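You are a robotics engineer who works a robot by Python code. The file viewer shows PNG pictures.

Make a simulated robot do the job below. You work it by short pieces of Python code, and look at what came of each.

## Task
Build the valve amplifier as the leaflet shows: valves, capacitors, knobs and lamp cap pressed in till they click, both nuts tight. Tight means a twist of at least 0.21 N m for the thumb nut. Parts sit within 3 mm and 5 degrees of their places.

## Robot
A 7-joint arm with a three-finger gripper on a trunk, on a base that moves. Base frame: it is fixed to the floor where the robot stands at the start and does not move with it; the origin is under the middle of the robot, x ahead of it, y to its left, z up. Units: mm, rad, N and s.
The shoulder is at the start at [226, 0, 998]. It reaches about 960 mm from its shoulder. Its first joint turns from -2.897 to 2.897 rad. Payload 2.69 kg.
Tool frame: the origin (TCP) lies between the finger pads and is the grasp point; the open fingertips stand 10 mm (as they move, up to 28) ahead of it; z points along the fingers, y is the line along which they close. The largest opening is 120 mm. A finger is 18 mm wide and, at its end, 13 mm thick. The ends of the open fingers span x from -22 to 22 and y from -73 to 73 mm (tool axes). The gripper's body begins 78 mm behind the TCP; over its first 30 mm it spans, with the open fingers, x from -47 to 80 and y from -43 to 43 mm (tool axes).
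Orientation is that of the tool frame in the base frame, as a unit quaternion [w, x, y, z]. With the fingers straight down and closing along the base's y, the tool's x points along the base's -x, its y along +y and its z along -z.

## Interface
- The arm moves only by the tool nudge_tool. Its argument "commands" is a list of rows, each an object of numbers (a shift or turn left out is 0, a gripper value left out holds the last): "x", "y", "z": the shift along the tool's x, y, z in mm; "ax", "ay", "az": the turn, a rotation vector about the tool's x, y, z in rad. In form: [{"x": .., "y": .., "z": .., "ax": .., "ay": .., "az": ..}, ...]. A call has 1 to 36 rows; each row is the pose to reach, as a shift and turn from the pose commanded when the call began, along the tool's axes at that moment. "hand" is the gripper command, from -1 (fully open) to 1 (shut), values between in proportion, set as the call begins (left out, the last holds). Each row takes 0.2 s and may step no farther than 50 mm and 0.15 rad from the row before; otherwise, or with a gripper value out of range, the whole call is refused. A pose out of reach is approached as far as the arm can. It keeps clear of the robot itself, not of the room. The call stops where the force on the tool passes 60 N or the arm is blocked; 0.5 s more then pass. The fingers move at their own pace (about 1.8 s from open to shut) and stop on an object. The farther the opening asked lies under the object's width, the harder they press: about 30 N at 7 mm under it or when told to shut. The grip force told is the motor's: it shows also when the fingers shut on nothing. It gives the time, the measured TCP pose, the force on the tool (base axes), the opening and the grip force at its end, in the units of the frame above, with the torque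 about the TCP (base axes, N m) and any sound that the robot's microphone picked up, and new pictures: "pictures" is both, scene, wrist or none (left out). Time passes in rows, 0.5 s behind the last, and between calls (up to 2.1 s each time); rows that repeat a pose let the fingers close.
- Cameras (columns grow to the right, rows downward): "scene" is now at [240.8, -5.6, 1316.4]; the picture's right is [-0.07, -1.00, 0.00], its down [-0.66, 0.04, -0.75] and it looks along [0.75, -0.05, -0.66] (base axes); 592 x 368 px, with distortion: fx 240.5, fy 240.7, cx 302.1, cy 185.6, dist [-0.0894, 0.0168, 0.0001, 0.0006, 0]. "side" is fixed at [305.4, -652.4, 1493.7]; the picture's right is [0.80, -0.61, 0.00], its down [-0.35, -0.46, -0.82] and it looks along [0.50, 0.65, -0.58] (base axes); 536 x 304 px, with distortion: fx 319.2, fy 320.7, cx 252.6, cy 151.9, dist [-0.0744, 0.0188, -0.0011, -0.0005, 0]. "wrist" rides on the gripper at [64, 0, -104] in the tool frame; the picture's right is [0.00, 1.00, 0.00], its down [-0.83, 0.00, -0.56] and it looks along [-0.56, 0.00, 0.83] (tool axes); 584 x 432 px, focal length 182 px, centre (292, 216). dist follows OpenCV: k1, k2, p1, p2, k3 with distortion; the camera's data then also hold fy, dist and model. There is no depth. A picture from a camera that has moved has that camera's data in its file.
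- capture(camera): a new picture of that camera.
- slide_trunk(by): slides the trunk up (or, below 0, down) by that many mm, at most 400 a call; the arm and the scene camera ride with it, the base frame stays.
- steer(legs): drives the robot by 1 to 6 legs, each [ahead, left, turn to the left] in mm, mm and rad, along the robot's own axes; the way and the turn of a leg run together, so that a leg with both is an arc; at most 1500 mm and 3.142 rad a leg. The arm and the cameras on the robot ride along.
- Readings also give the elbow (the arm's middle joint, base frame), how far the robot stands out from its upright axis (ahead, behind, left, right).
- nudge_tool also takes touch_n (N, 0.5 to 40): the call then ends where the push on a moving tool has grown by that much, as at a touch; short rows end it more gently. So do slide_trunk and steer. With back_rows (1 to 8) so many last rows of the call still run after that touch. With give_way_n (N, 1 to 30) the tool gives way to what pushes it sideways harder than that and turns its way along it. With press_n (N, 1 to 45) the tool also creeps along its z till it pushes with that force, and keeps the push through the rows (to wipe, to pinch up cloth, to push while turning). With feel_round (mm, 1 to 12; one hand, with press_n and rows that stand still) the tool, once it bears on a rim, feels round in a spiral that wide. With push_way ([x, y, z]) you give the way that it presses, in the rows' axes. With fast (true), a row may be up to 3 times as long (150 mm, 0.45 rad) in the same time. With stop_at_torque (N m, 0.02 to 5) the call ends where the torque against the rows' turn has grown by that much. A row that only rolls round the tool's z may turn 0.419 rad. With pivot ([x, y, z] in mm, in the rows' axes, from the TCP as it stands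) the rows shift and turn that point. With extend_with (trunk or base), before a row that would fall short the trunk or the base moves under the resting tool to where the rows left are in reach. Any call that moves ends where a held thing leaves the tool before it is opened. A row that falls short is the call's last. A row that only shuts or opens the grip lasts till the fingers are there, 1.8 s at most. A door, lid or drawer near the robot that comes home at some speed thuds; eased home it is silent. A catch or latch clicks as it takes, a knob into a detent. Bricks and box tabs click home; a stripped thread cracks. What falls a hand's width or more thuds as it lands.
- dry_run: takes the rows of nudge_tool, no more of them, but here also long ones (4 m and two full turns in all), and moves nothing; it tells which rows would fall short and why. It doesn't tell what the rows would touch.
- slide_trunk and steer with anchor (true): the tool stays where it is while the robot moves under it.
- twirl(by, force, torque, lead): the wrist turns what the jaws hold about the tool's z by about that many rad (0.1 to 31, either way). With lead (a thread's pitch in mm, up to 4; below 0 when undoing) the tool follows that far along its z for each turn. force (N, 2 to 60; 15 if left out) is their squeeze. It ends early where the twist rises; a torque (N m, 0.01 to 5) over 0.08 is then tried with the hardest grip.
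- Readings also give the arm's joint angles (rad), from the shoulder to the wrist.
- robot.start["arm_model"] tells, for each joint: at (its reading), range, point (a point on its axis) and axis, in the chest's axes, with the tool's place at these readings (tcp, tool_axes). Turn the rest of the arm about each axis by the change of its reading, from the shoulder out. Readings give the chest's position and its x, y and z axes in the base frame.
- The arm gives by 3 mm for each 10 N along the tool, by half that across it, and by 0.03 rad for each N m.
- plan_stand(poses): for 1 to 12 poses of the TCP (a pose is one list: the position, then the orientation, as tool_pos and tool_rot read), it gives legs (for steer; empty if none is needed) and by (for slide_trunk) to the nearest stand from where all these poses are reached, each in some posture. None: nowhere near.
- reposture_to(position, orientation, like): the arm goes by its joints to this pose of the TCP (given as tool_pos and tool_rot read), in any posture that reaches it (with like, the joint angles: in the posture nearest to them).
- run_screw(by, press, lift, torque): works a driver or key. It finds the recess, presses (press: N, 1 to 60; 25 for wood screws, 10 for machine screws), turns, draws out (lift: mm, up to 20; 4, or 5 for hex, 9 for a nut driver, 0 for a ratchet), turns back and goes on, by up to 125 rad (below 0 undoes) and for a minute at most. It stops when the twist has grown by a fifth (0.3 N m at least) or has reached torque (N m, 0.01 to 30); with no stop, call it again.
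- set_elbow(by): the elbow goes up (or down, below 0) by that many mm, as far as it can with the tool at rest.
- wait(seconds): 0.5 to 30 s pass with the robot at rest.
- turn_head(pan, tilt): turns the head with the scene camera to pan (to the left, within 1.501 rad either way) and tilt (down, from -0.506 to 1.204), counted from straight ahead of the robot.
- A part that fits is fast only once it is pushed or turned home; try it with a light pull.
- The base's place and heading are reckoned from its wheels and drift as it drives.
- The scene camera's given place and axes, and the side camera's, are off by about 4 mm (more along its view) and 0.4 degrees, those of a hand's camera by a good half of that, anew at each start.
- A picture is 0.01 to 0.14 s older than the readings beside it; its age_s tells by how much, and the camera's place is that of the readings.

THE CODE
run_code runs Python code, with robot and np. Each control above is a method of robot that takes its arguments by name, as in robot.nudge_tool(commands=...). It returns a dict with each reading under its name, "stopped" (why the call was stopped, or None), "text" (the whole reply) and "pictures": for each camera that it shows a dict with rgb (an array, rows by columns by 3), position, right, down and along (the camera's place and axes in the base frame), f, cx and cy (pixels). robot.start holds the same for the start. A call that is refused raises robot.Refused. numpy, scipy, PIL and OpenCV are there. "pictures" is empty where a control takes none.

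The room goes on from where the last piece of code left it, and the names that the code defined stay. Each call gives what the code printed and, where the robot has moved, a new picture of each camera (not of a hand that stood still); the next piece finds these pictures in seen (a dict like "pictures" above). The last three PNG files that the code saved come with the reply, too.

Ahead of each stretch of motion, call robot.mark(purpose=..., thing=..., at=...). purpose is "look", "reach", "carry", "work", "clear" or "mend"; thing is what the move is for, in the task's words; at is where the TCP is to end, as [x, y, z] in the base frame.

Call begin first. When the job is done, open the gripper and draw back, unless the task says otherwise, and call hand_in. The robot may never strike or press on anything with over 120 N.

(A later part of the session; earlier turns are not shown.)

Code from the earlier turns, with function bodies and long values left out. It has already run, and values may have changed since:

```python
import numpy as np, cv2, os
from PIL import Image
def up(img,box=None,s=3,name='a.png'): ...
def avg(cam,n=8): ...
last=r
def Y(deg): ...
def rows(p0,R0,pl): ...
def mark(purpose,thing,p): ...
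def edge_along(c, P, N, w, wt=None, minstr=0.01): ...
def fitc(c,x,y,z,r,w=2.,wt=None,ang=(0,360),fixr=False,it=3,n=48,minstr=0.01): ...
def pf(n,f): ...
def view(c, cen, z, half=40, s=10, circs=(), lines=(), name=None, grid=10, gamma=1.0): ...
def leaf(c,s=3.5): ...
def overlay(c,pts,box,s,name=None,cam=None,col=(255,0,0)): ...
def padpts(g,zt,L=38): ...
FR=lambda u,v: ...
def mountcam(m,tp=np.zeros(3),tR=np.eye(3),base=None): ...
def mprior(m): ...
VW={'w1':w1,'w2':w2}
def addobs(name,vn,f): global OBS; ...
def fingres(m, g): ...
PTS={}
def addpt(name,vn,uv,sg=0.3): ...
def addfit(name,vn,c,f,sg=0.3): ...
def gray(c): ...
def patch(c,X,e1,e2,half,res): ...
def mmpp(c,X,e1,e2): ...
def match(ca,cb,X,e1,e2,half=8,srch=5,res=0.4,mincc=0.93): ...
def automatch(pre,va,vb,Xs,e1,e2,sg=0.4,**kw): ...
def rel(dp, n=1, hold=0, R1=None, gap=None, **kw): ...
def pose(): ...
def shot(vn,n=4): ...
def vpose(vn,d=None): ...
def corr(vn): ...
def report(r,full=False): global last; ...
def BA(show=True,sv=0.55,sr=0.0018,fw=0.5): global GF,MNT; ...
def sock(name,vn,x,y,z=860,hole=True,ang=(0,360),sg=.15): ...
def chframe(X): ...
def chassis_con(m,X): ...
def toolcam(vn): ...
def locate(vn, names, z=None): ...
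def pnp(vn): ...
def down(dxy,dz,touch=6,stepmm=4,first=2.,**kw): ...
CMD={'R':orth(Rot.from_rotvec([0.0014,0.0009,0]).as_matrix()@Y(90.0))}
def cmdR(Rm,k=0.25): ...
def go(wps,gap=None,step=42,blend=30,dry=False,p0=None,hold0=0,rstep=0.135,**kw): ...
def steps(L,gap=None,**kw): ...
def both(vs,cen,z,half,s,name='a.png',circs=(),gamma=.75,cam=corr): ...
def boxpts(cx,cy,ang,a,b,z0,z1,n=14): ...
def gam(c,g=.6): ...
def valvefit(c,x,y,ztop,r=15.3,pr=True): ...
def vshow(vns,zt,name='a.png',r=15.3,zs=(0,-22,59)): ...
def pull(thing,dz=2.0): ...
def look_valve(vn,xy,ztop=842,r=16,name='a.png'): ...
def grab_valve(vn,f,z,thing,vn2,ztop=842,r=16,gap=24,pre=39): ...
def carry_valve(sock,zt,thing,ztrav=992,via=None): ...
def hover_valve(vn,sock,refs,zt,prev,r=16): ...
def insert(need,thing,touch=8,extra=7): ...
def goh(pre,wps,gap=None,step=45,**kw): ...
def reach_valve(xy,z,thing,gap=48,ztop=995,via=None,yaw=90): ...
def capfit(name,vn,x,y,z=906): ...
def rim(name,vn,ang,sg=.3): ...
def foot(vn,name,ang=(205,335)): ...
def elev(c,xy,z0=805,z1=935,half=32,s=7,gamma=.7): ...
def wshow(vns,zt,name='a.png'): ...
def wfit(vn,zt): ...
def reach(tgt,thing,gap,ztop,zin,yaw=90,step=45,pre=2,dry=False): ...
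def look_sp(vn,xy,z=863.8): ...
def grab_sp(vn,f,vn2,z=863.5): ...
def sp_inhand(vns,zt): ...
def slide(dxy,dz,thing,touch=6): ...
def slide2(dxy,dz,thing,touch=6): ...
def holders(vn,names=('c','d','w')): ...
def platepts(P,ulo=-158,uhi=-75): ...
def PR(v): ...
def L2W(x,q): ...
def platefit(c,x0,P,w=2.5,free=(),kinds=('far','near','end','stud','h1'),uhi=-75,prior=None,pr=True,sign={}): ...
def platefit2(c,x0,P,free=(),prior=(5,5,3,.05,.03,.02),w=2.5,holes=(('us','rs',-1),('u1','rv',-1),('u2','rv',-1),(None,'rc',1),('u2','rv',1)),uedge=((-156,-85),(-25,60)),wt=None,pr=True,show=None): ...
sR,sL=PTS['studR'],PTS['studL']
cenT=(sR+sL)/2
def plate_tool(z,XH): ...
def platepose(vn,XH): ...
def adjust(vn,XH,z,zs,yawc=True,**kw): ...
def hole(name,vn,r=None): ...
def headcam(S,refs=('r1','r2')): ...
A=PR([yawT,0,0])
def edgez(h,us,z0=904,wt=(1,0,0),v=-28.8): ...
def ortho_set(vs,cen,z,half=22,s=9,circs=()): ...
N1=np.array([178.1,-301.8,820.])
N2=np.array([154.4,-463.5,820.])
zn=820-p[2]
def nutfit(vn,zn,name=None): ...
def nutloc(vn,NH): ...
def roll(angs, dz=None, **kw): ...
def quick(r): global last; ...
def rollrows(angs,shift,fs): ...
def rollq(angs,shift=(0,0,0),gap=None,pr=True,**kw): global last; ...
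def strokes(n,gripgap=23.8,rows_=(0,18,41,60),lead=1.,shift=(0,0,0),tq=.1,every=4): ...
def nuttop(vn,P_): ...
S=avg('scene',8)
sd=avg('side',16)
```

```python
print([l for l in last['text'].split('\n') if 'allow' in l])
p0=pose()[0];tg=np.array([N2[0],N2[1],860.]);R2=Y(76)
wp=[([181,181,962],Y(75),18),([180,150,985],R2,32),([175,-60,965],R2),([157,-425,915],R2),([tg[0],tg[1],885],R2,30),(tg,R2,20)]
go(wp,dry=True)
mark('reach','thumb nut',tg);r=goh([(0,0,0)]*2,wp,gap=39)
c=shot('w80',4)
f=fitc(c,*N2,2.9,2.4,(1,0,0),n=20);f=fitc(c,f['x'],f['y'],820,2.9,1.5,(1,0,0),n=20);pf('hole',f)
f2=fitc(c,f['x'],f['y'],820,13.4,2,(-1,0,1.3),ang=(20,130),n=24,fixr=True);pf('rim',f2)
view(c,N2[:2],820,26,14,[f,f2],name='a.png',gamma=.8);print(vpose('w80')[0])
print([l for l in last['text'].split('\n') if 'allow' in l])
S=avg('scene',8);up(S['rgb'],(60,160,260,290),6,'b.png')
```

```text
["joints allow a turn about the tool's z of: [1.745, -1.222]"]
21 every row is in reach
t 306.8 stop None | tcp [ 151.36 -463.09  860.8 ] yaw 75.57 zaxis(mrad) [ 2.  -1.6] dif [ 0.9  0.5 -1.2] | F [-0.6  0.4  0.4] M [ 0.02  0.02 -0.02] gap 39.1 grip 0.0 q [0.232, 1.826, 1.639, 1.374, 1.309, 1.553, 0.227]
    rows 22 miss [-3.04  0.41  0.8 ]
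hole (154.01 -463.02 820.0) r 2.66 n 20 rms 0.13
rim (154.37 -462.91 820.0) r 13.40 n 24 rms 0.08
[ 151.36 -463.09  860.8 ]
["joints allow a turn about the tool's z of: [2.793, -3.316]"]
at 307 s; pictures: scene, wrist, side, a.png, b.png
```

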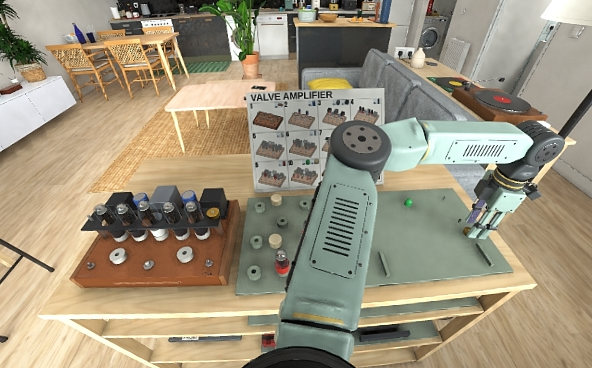

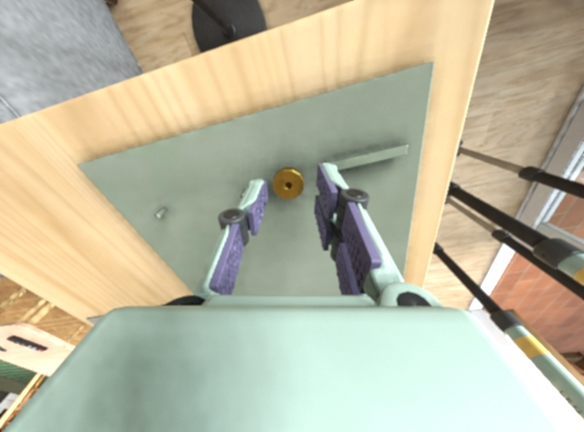

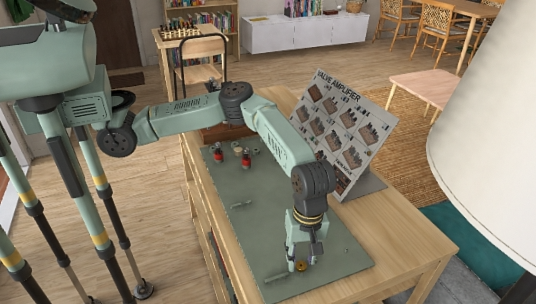

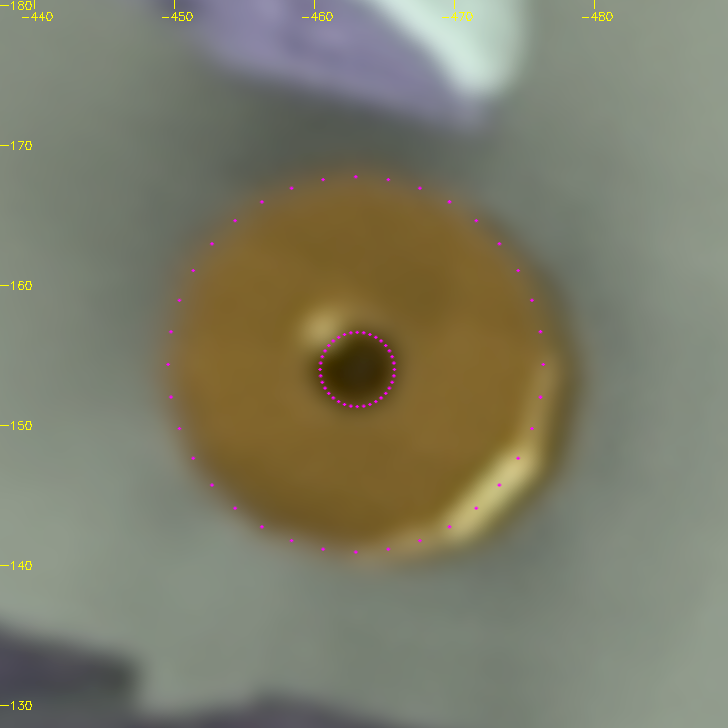

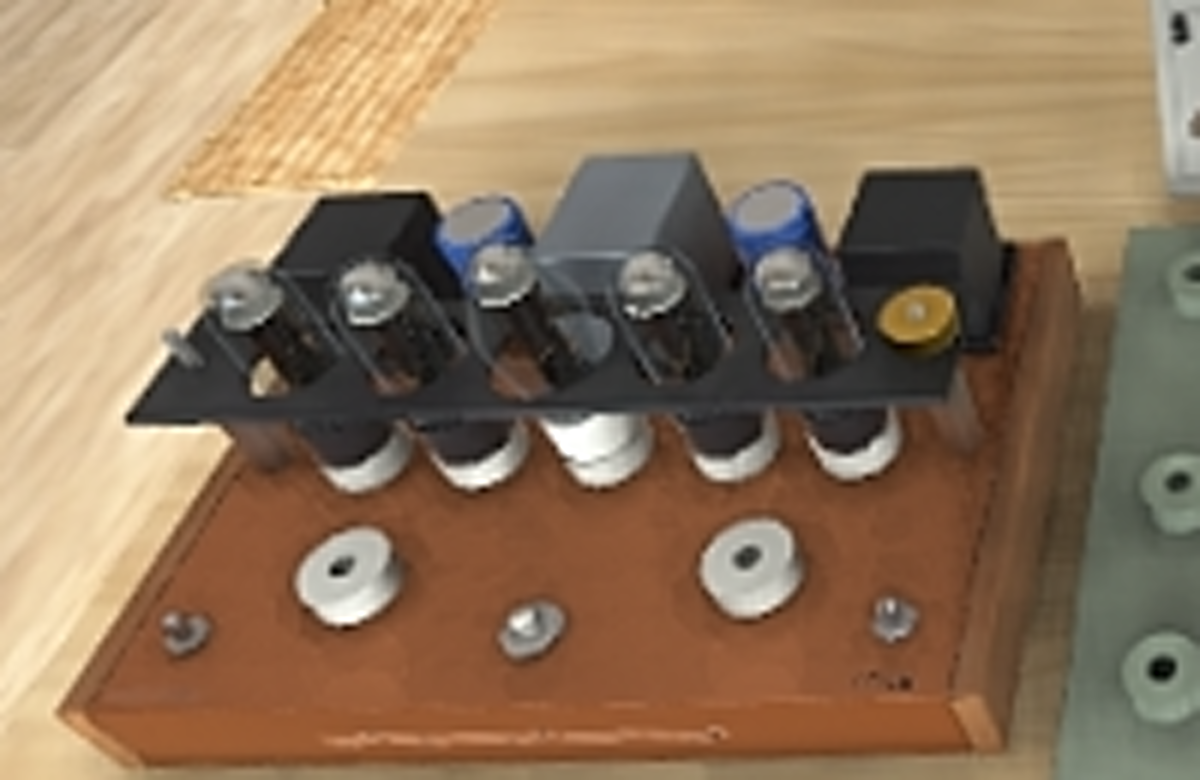

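```python
def footprint(p,R,gap,z):
    Ls=[]
    for x0,x1,sg in((-9,9,-1),(4,22,1),(-22,-4,1)):
        q=[p+R@np.array([x,sg*y,0]) for x,y in((x0,gap/2),(x1,gap/2),(x1,gap/2+13),(x0,gap/2+13))]
        for i in range(4): Ls.append((np.r_[q[i][:2],z],np.r_[q[(i+1)%4][:2],z]))
    return Ls
Ls=footprint(np.array([154.3,-463,0]),Y(76),39,817)
Image.fromarray(np.hstack([view(corr(v),(140,-460),817,(40,75),6,lines=Ls,gamma=.8) for v in('w23','w50','w80')])).save('a.png')
```

```text
at 307 s; pictures: a.png
```

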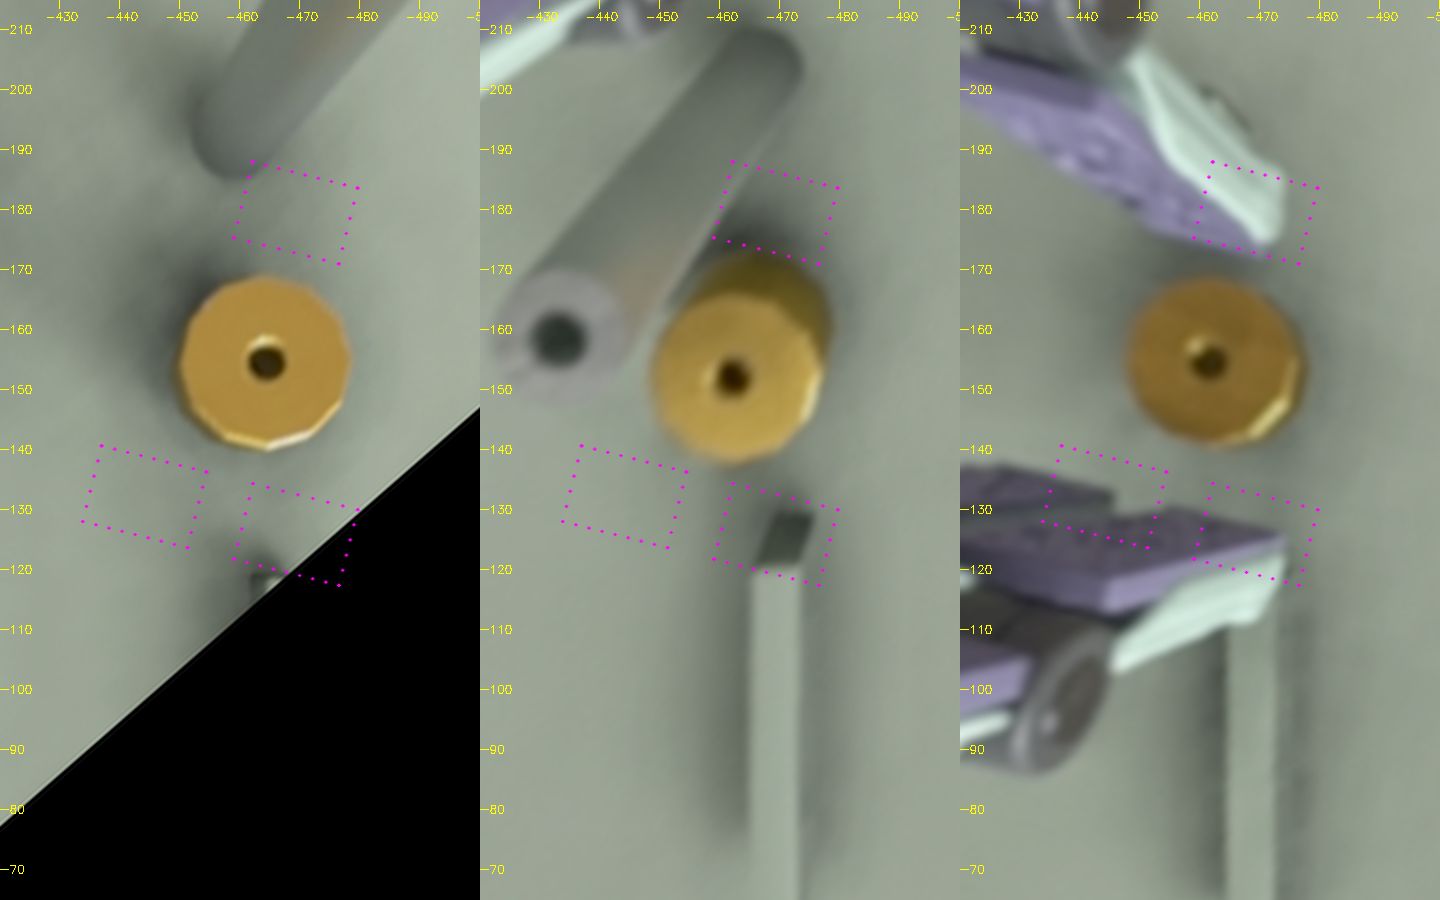

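```python
tg=np.array([154.2,-463.0,851.5]);mark('reach','thumb nut',tg)
r=go([(tg-[.8,0,0],Y(106),6)],gap=34,rstep=.14,blend=0)
c=shot('w81',4)
f=fitc(c,*N2,2.9,2.4,(1,0,0),n=20);f=fitc(c,f['x'],f['y'],820,2.9,1.5,(1,0,0),n=20);pf('hole',f)
f2=fitc(c,f['x'],f['y'],820,13.4,2,(-1,0,1.3),ang=(50,160),n=24,fixr=True);pf('rim',f2)
p,R=vpose('w81');view(c,N2[:2]-[10,0],820,45,9,[f,f2],lines=footprint(p,R,34,820),name='a.png',gamma=.8);print(p)
```

```text
t 308.1 stop None | tcp [ 155.14 -461.98  851.66] yaw 105.94 zaxis(mrad) [2.3 1.7] dif [-2.9  0.4 -0.3] | F [0.1 0.2 0.2] M [ 0.04 -0.02  0.  ] gap 33.9 grip 0.1 q [0.232, 1.841, 1.684, 1.374, 1.285, 1.517, -0.29]
    rows 4 miss [1.74 1.02 0.16]
hole (154.60 -462.66 820.0) r 2.82 n 20 rms 0.10
rim (154.73 -462.87 820.0) r 13.40 n 24 rms 0.10
[ 155.14 -461.98  851.66]
at 308 s; pictures: scene, wrist, side, a.png
```

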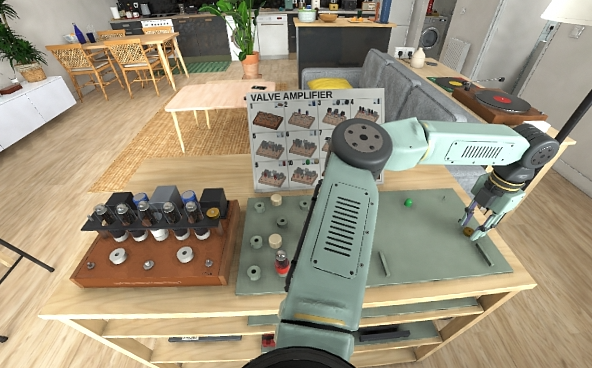

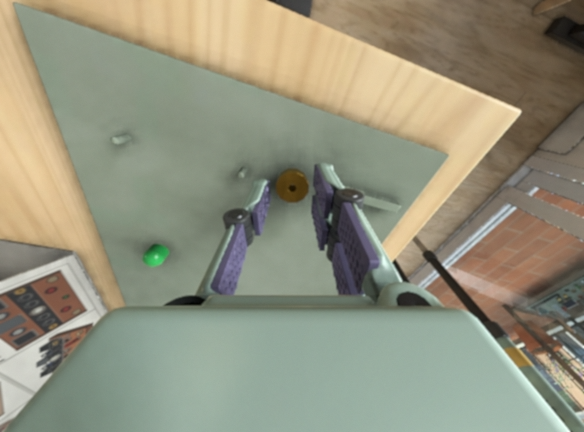

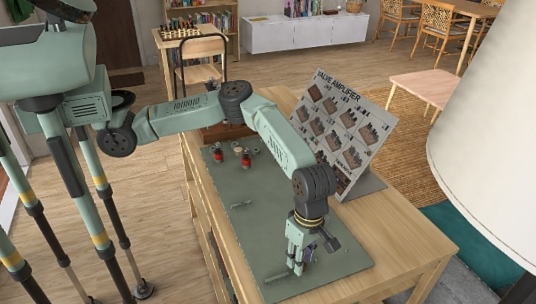

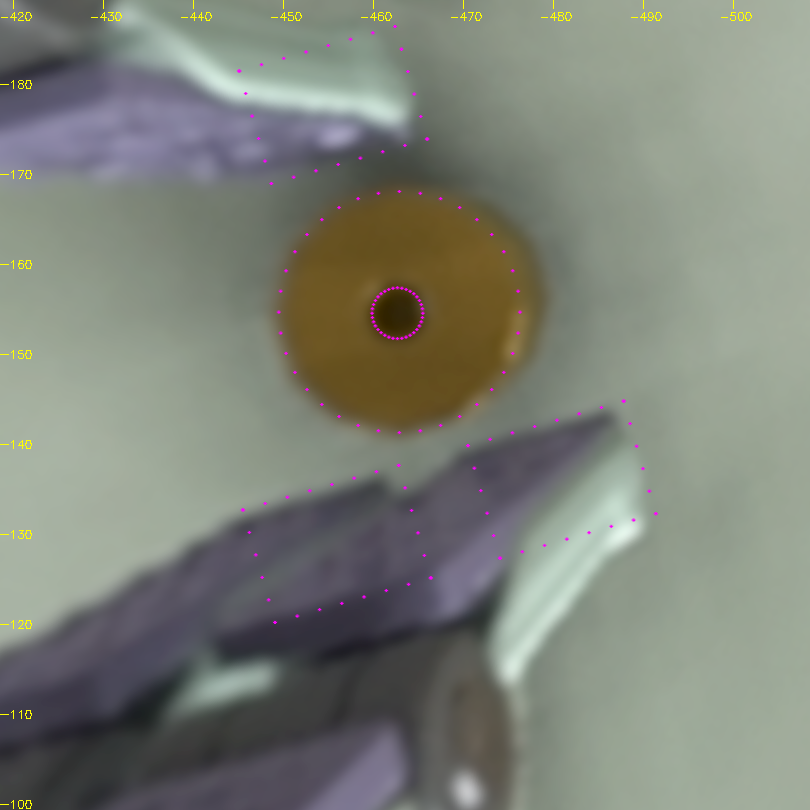

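```python
p=vpose('w81')[0];d=np.array([154.8,-462.6,839.5])-p;mark('reach','thumb nut',p+d)
r=steps([d*f for f in(.3,.7,1)],touch_n=4)
if not r['stopped']:
    r=steps([(0,0,0)]*2,gap=18)
    c=shot('w82',4);p=vpose('w82')[0];zn=820-p[2];print('zn',zn);g=nutfit('w82',zn,'a.png')
    pf('hole',fitc(toolcam('w82'),0,.5,zn,2.9,2,(1,0,0),n=20))
    p0=pose()[0];tgL=np.array([sL[0],sL[1],945.])
    pl=[(p0+[0,0,60],Y(106)),(np.array([180,-100,1005]),Y(98)),(np.array([184,300,1010]),Y(90)),(tgL+[0,0,60],Y(90)),(tgL,Y(90)),(tgL,Y(44)),(tgL,Y(104))]
    print(robot.dry_run(commands=rows(p0,CMD['R'],pl))['text'])
```

```text
t 309.0 stop None | tcp [ 153.77 -463.35  840.26] yaw 105.81 zaxis(mrad) [ 3.  -0.4] dif [-0.1  0.9 -0.3] | F [-0.4  0.7 -0.4] M [0.01 0.   0.  ] gap 33.9 grip 0.1 q [0.232, 1.827, 1.695, 1.382, 1.297, 1.499, -0.295]
    moved [ -1.36  -1.37 -11.4 ]
t 310.0 stop None | tcp [ 153.76 -463.41  840.26] yaw 105.81 zaxis(mrad) [ 3.1 -0.4] dif [ 0.   0.8 -0.3] | F [-0.1  0.1  1. ] M [-0.    0.01 -0.03] gap 27.1 grip 24.0 q [0.232, 1.827, 1.696, 1.382, 1.297, 1.499, -0.295]
    mean force: [0.06, -0.01, 0.37]
    moved [-0.02 -0.06 -0.  ]
zn -20.261946584741963
  far rim (-0.01 -0.19 -20.3) r 13.40 n 24 rms 0.09
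  near rim (-0.00 -0.96 -27.3) r 13.40 n 18 rms 0.19
hole (-0.20 -0.16 -20.3) r 2.97 n 20 rms 0.08
every row is in reach
at 310 s; pictures: scene, wrist, side, a.png
```

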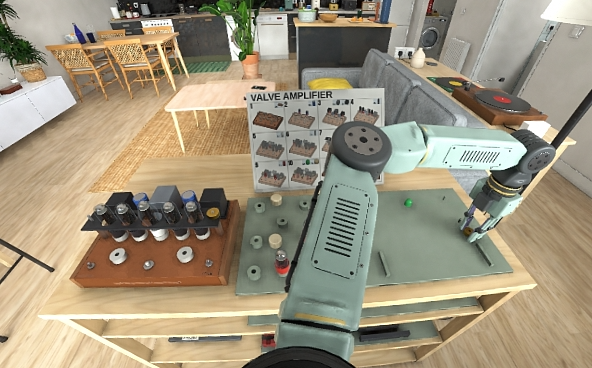

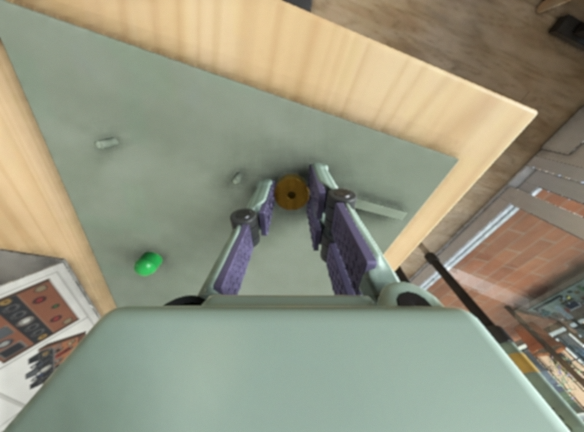

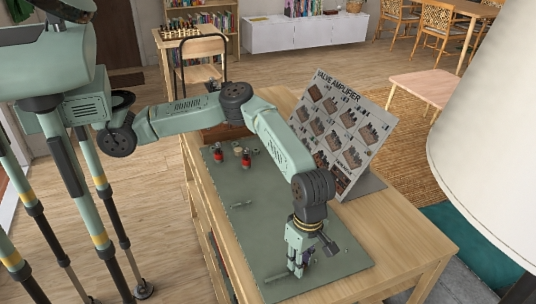

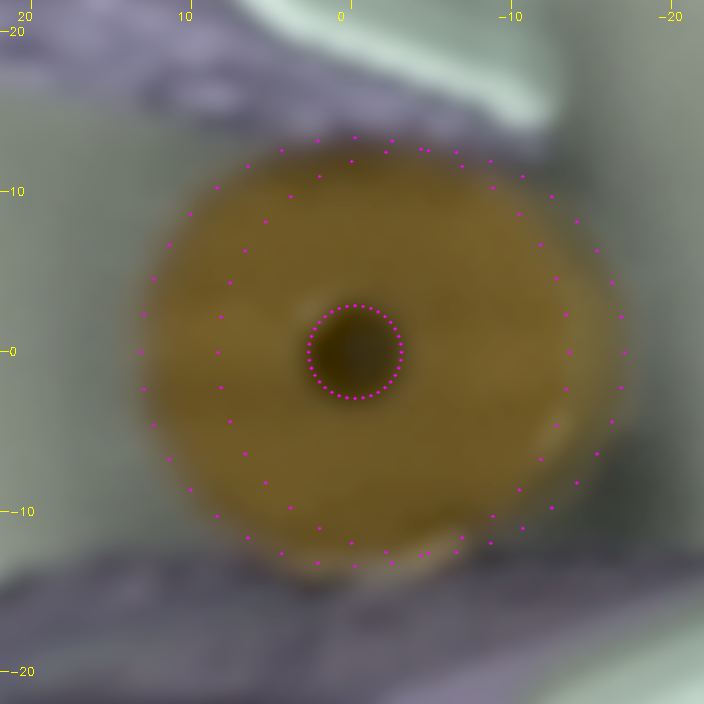

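```python
NH=np.array([-.2,-.2,zn-12.5]);tg=sL+[0,0,4.5]-NH;p0=pose()[0]
wp=[(p0+[0,0,30],Y(106),20),([160,-400,935],Y(102)),([178,0,1000],Y(94)),([183,250,1014],Y(90)),([184.6,455,1012],Y(90)),([tg[0],tg[1]+2.5,990],Y(90),30),(tg+[0,.5,0],Y(90),18)]
mark('carry','thumb nut',tg);r=go(wp,step=48)
c=shot('w83',4);up(c['rgb'],(130,0,450,330),3,'b.png');g=nutfit('w83',zn,'c.png')
capfit('capL','w83',*PTS['capL'][:2]);pnp('w83');p,R=locate('w83',['r1'])
print('hole',fitc(toolcam('w83'),0,.5,zn,2.9,2,(1,0,0),n=20)['x']);ft=p+R@Y(90).T@NH;print(ft,'need',sL-ft)
```

```text
t 315.5 stop None | tcp [186.44 480.81 961.03] yaw 90.15 zaxis(mrad) [-2.3  1.1] dif [-1.3 -0.1  0.3] | F [ 0.6 -0.4 -0.4] M [0.   0.02 0.  ] gap 27.1 grip 24.5 q [-1.477, 1.833, 1.412, 1.161, 1.388, 1.819, 1.84]
    rows 26 miss [ 1.64  0.96 -1.23]
  far rim (0.12 -0.56 -20.3) r 13.40 n 24 rms 0.14
  near rim (0.83 -0.96 -27.3) r 13.40 n 18 rms 0.22
capL@w83 (259.41 395.30 906.0) r 14.08 n 48 rms 0.07
w83 ['capL'] tcp [186.73 479.79 961.3 ] yaw 90.14 zaxis(mrad) [-2.   0.6] dv [ 0.3 -1.   0.3] res px 0.05
w83 ['r1', 'capL'] tcp [186.7  479.68 961.14] yaw 90.20 zaxis(mrad) [-2.1  0.3] dv [ 0.3 -1.1  0.1] res px 0.04
hole -0.18314866649880993
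[186.43 479.49 928.37] need [-1.83 -0.34 -3.37]
at 316 s; pictures: scene, wrist, side, b.png, c.png
```

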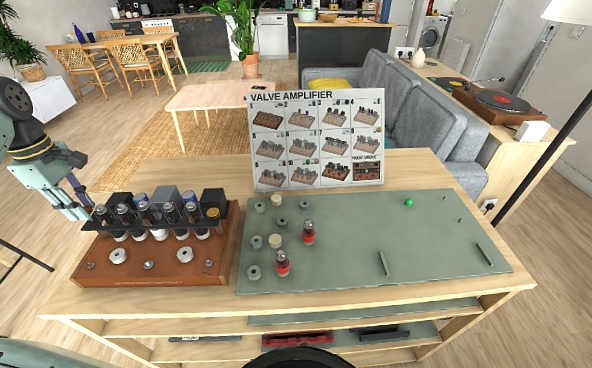

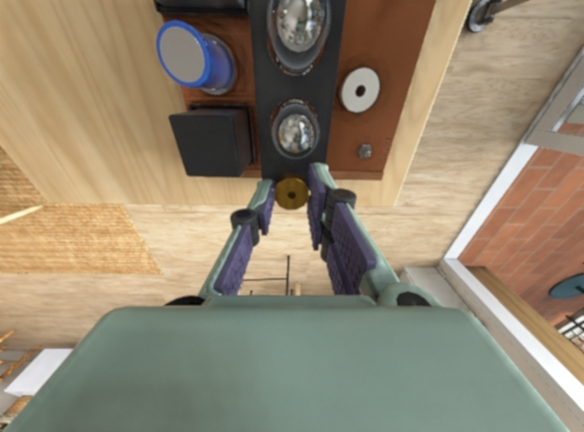

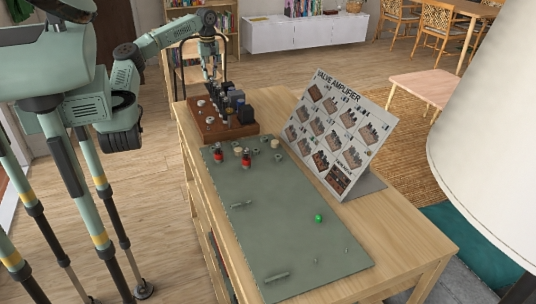

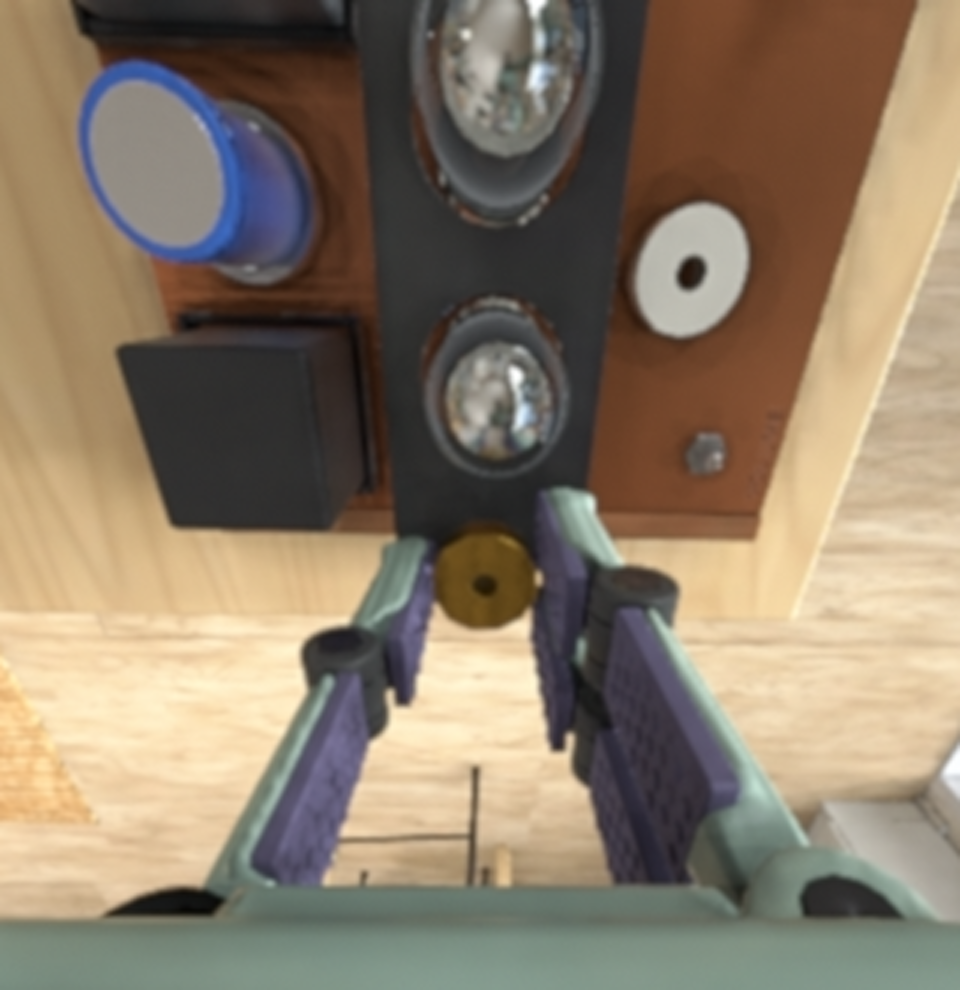

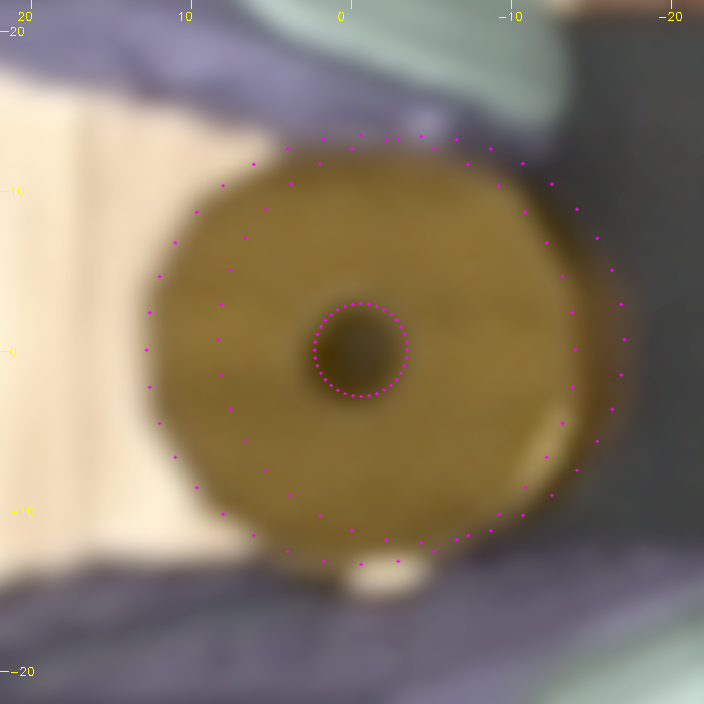

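```python
p0=pose()[0];mark('work','thumb nut',p0+[-1.6,-.3,-16])
r=steps([(-1.45,-.2,-z) for z in(.5,1.5,3,5,7,10,13,16,18,20,22)],touch_n=3.5)
def nutlocL(vn,NH):
    shot(vn,4)
    try:
        capfit('capL',vn,*PTS['capL'][:2]);pnp(vn);locate(vn,['r1'])
    except Exception as e: print(e)
    p,R=vpose(vn);ft=p+R@Y(90).T@NH;print(ft,'need',sL-ft);return ft
ft=nutlocL('w84',NH);g=nutfit('w84',zn,'c.png')
```

```text
t 317.9 stop stopped in row 10: the force on the tool changed by as much as was asked; the commanded pose now lies on the row's line, as far along as the tool got | tcp [185.21 479.74 944.96] yaw 90.15 zaxis(mrad) [-2.3 -0.7] dif [ 0.  -0.4  0.9] | F [0.1 0.  0.4] M [-0.01 -0.02 -0.04] gap 27.1 grip 23.8 q [-1.492, 1.81, 1.421, 1.196, 1.396, 1.796, 1.829]
    stopped in row 10: the force on the tool changed by as much as was asked; the commanded pose now lies on the row's line, as far along as the tool got
    moved [ -1.23  -1.07 -16.07]
capL@w84 (260.23 394.45 906.0) r 14.10 n 48 rms 0.06
w84 ['capL'] tcp [184.94 479.46 944.86] yaw 90.13 zaxis(mrad) [-2.5 -0.7] dv [-0.3 -0.3 -0.1] res px 0.02
w84 ['r1', 'capL'] tcp [184.83 479.44 944.99] yaw 90.16 zaxis(mrad) [-2.6 -0.9] dv [-0.4 -0.3  0. ] res px 0.01
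[184.55 479.21 912.23] need [ 0.05 -0.06 12.77]
  far rim (-0.12 -0.50 -20.3) r 13.40 n 24 rms 0.12
  near rim (-0.59 0.40 -27.3) r 13.40 n 16 rms 0.18
at 318 s; pictures: scene, wrist, side, c.png
```

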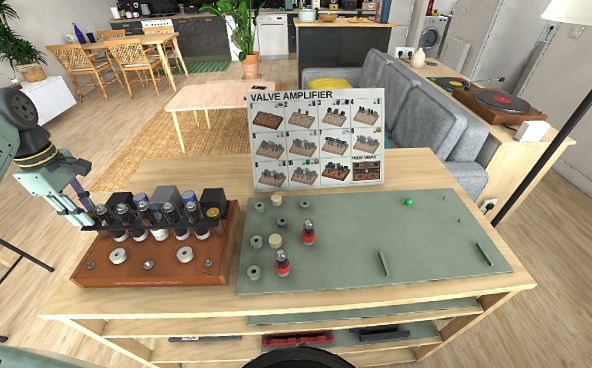

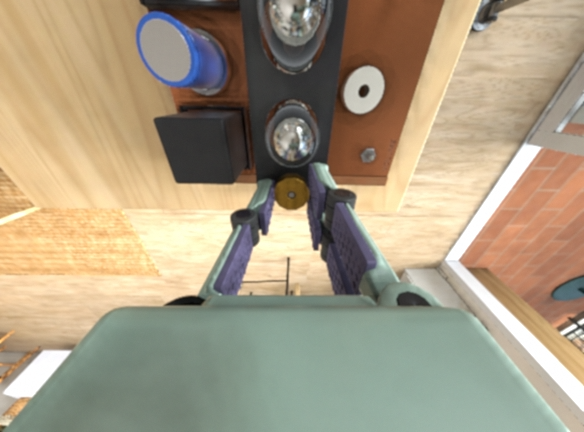

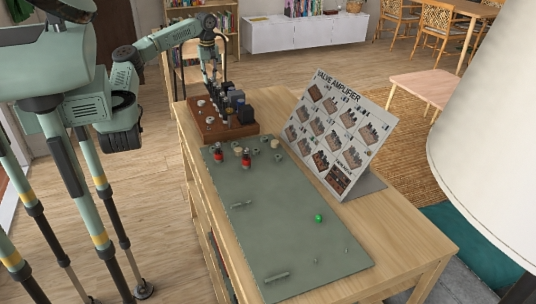

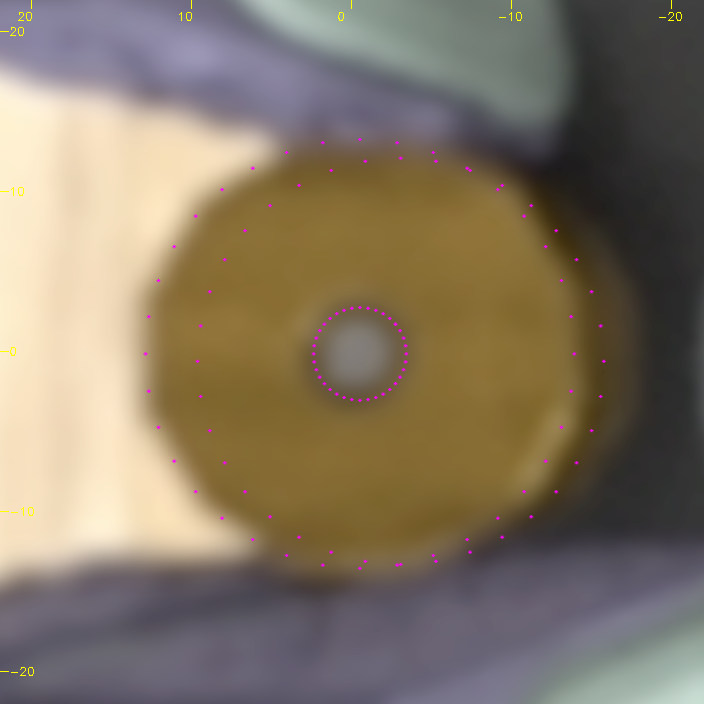

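```python
mark('work','thumb nut',pose()[0])
r=roll([0,5,13,21,29,37,45],press_n=4,stop_at_torque=.15)
print([l for l in last['text'].split('\n') if 'allow' in l or 'elbow' in l])
shot('w85',3);g=nutfit('w85',zn,'c.png');up(VW['w85']['rgb'],(180,100,400,300),5,'b.png')
```

```text
t 319.7 stop None | tcp [185.28 479.35 945.08] yaw 45.14 zaxis(mrad) [-1.2  2. ] dif [ 0.5 -0.1  0.4] | F [ 1.6 -1.5  3.2] M [-0.03  0.    0.03] gap 27.1 grip 23.8 q [-1.489, 1.791, 1.393, 1.197, 1.426, 1.815, 2.609]
['elbow: [630.5, 519.9, 1088.8]', "joints allow a turn about the tool's z of: [0.349, -4.712]"]
  far rim (0.68 -0.16 -20.3) r 13.40 n 24 rms 0.30
  near rim (0.18 0.35 -27.3) r 13.40 n 23 rms 0.23
at 320 s; pictures: scene, wrist, side, c.png, b.png
```

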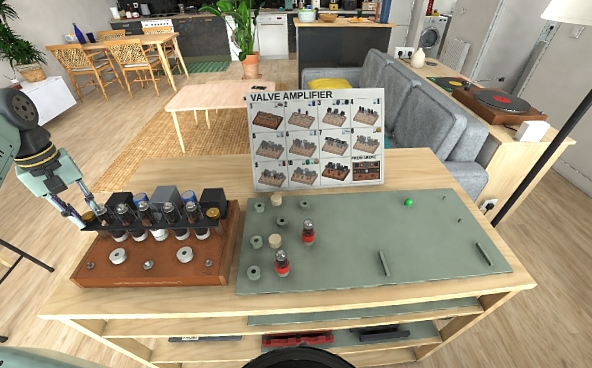

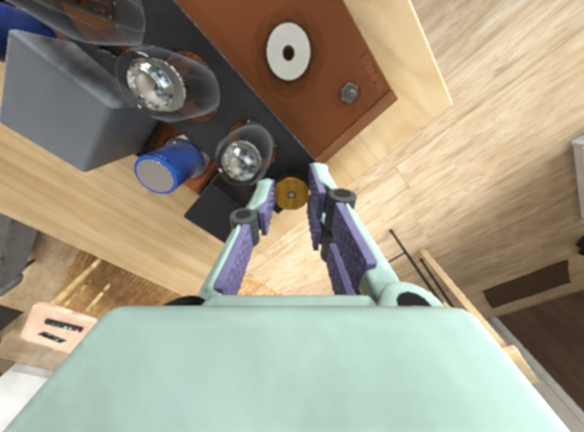

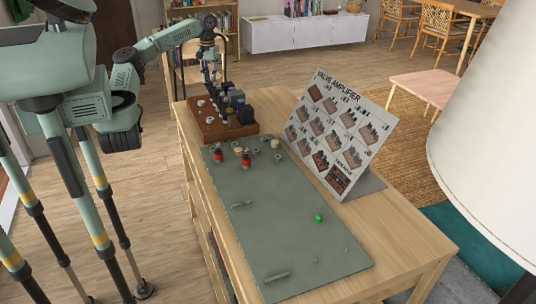

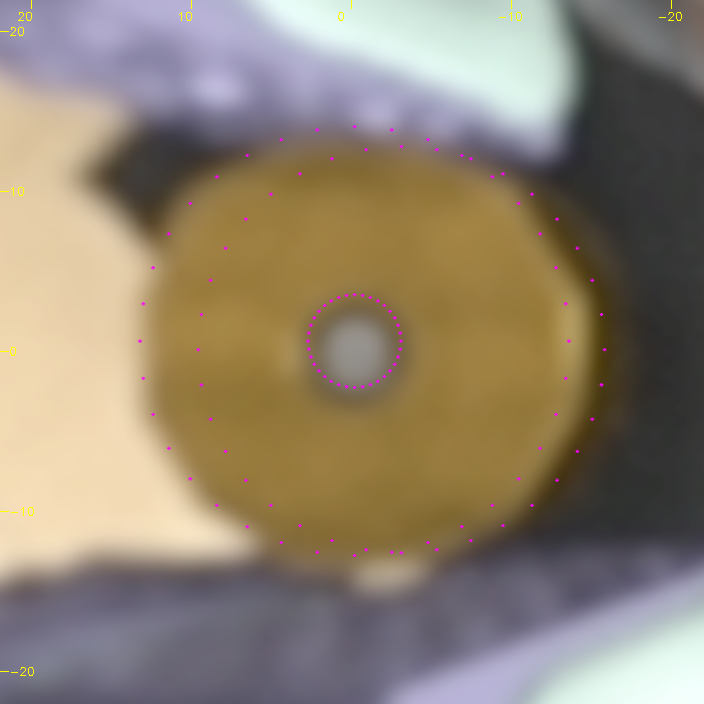

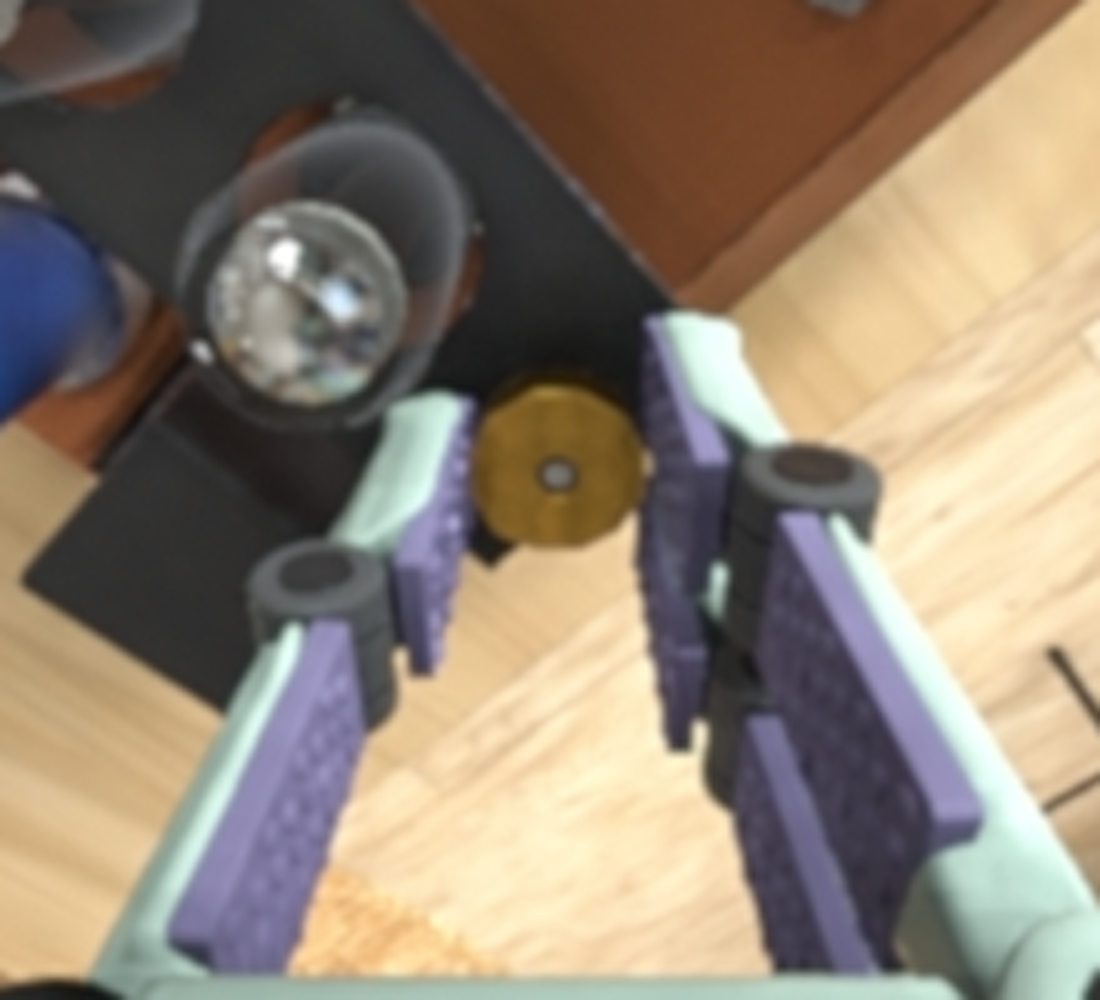

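```python
mark('work','thumb nut',sL+[0,0,16])
k,r=strokes(6,shift=(0.1,-.1,.9),tq=.12,every=2);print(k)
if k==6:
    shot('w86',3);g=nutfit('w86',zn,'c.png');print(vpose('w86')[0])
```

```text
t323.0 [184.  480.8 944.4] yaw 44.93 zaxis(mrad) [1.7 1. ] F [2.9 0.5 1.4] M [ 0.01 -0.04  0.07] gap 27.5 12.3 q7 2.613 []
t329.2 [184.3 479.5 944.3] yaw 44.57 zaxis(mrad) [-1.4 -5.5] F [-0.3 -3.5 -0.3] M [-0.01  0.02  0.04] gap 27.3 12.0 q7 2.623 []
t335.1 [185.7 480.  943.1] yaw 44.93 zaxis(mrad) [-1.4 -5.5] F [-0.5 -2.8 -0.8] M [-0.02  0.01  0.04] gap 26.8 11.4 q7 2.616 []
t338.1 [185.9 480.  943.6] yaw 44.57 zaxis(mrad) [-1.4 -5.5] F [ 2.8 -1.  -0.5] M [-0.01  0.02  0.03] gap 27.2 11.6 q7 2.62 []
6
  far rim (0.83 -0.19 -20.3) r 13.40 n 23 rms 0.26
  near rim (0.16 0.21 -27.3) r 13.40 n 24 rms 0.16
[185.75 480.02 943.37]
at 338 s; pictures: scene, wrist, side, c.png
```

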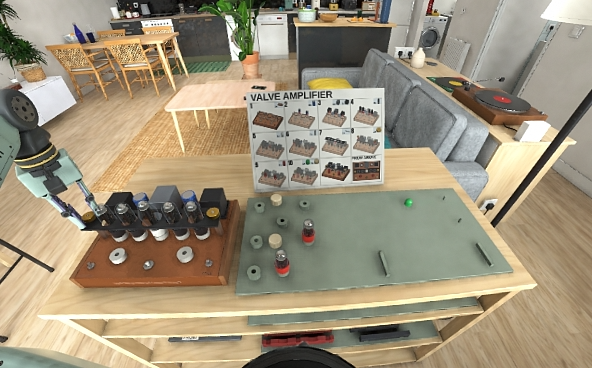

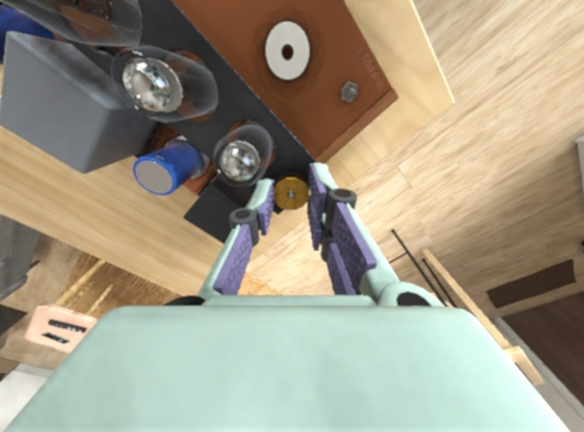

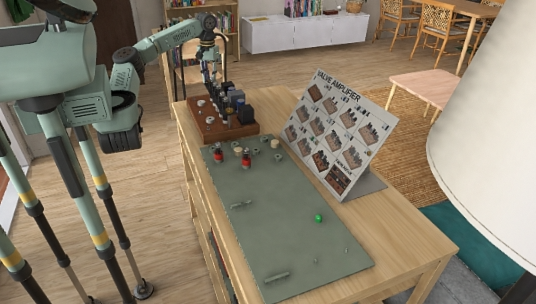

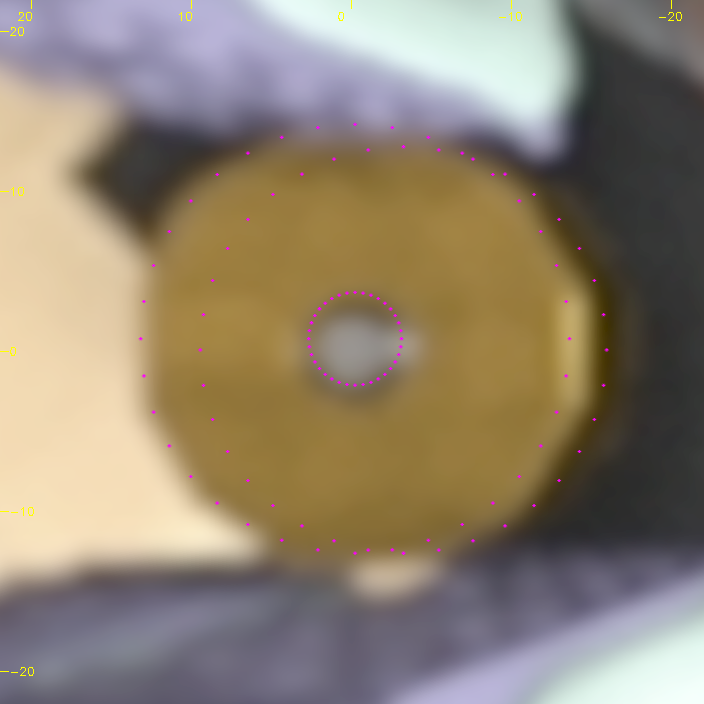

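```python
k,r=strokes(17,shift=(0,0,.2),tq=.12,every=4);print(k)
shot('w87',3);g=nutfit('w87',zn,'c.png');print(vpose('w87')[0])
```

```text
t341.1 [184.3 480.4 943.4] yaw 45.04 zaxis(mrad) [5.2 3.1] F [ 3.   1.4 -0.3] M [ 0.04 -0.02  0.04] gap 26.9 11.8 q7 2.611 []
t353.5 [185.4 479.9 942.4] yaw 44.46 zaxis(mrad) [1.7 1. ] F [ 3.4 -0.1  1.3] M [-0.01 -0.06  0.01] gap 27.2 10.9 q7 2.616 []
t365.4 [184.1 478.9 940.5] yaw 44.79 zaxis(mrad) [-1.4 -5.5] F [-0.6 -3.7 -0.4] M [-0.02  0.02  0.  ] gap 27.0 11.3 q7 2.616 []
t377.4 [184.9 480.8 940.3] yaw 45.04 zaxis(mrad) [0.7 2.7] F [2.2 2.  0.6] M [ 0.02 -0.05  0.04] gap 27.4 11.1 q7 2.611 []
t390.0 [185.2 480.1 938.3] yaw 45.04 zaxis(mrad) [-2.4 -3.8] F [ 0.7 -1.4  0.5] M [-0.04  0.01  0.06] gap 27.2 11.0 q7 2.613 []
17
  far rim (0.87 0.86 -20.3) r 13.40 n 22 rms 0.28
  near rim (0.05 1.08 -27.3) r 13.40 n 24 rms 0.17
[185.4  479.72 938.27]
at 390 s; pictures: scene, wrist, side, c.png
```

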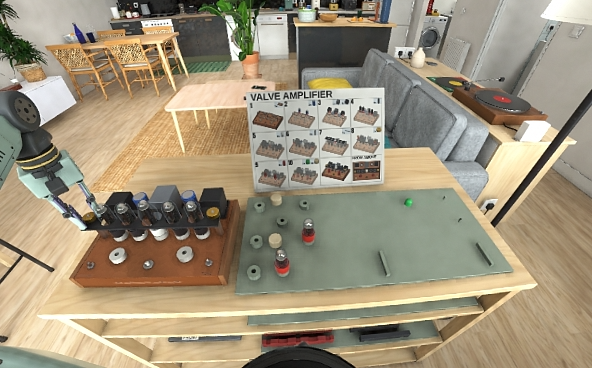

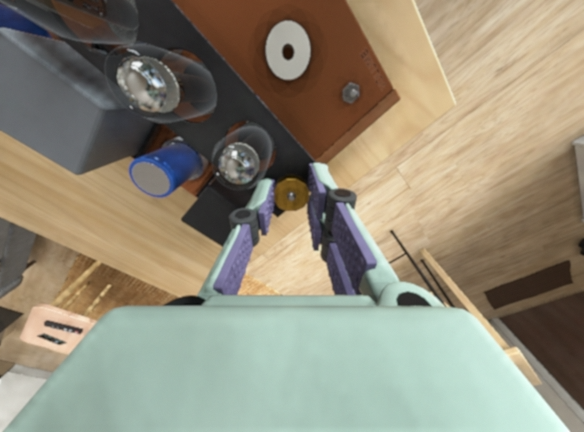

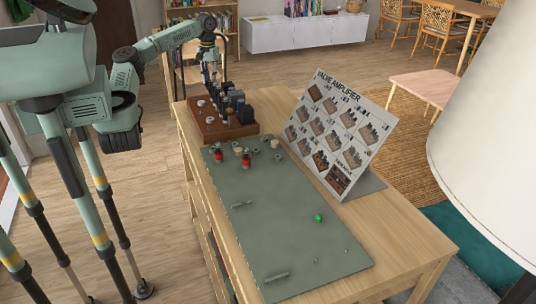

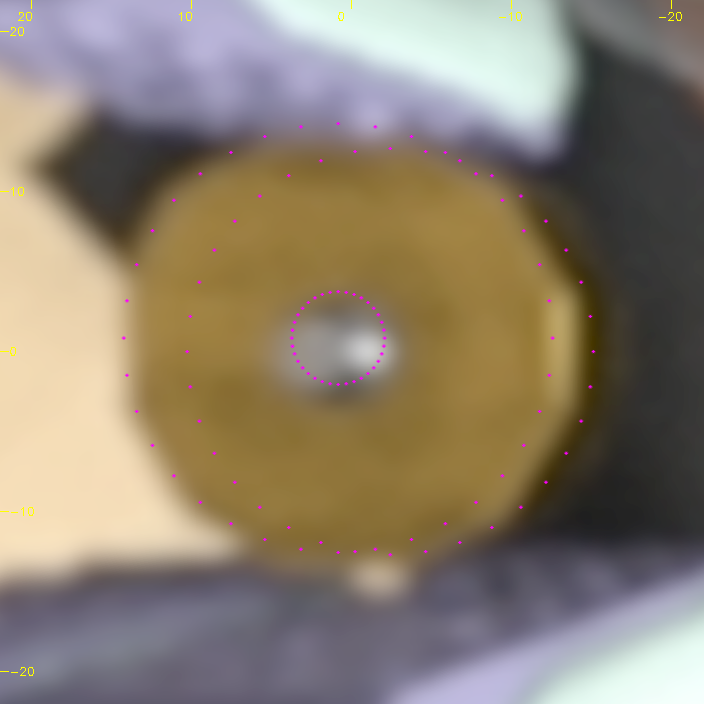

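```python
r=rollq([0,-18,-41,-60],(0,0,1.0),gap=36)
r=rollq([0,10,20,28,35,42,48,54,60,60],(0,0,-.2),gap=18,stop_at_torque=.27)
shot('w88',3);g=nutfit('w88',zn,'c.png');print(vpose('w88')[0])
```

```text
t391.7 [184.  481.1 939.5] yaw 105.47 zaxis(mrad) [-1.9 -3.5] F [-0.4 -0.7  0.1] M [-0.   -0.02 -0.02] gap 35.9 0.1 q7 1.569 []
t395.7 [184.4 480.3 939.3] yaw 50.27 zaxis(mrad) [-2.8 -6.6] F [ 0.  -1.8 -0.4] M [-0.03  0.02 -0.13] gap 27.2 25.8 q7 2.522 ['stopped in row 10: the torque grew by the amount asked; the commanded pose is now the measured one']
  far rim (0.36 1.03 -20.3) r 13.40 n 23 rms 0.31
  near rim (-0.28 1.47 -27.3) r 13.40 n 18 rms 0.20
[184.95 479.31 939.39]
at 396 s; pictures: scene, wrist, side, c.png
```

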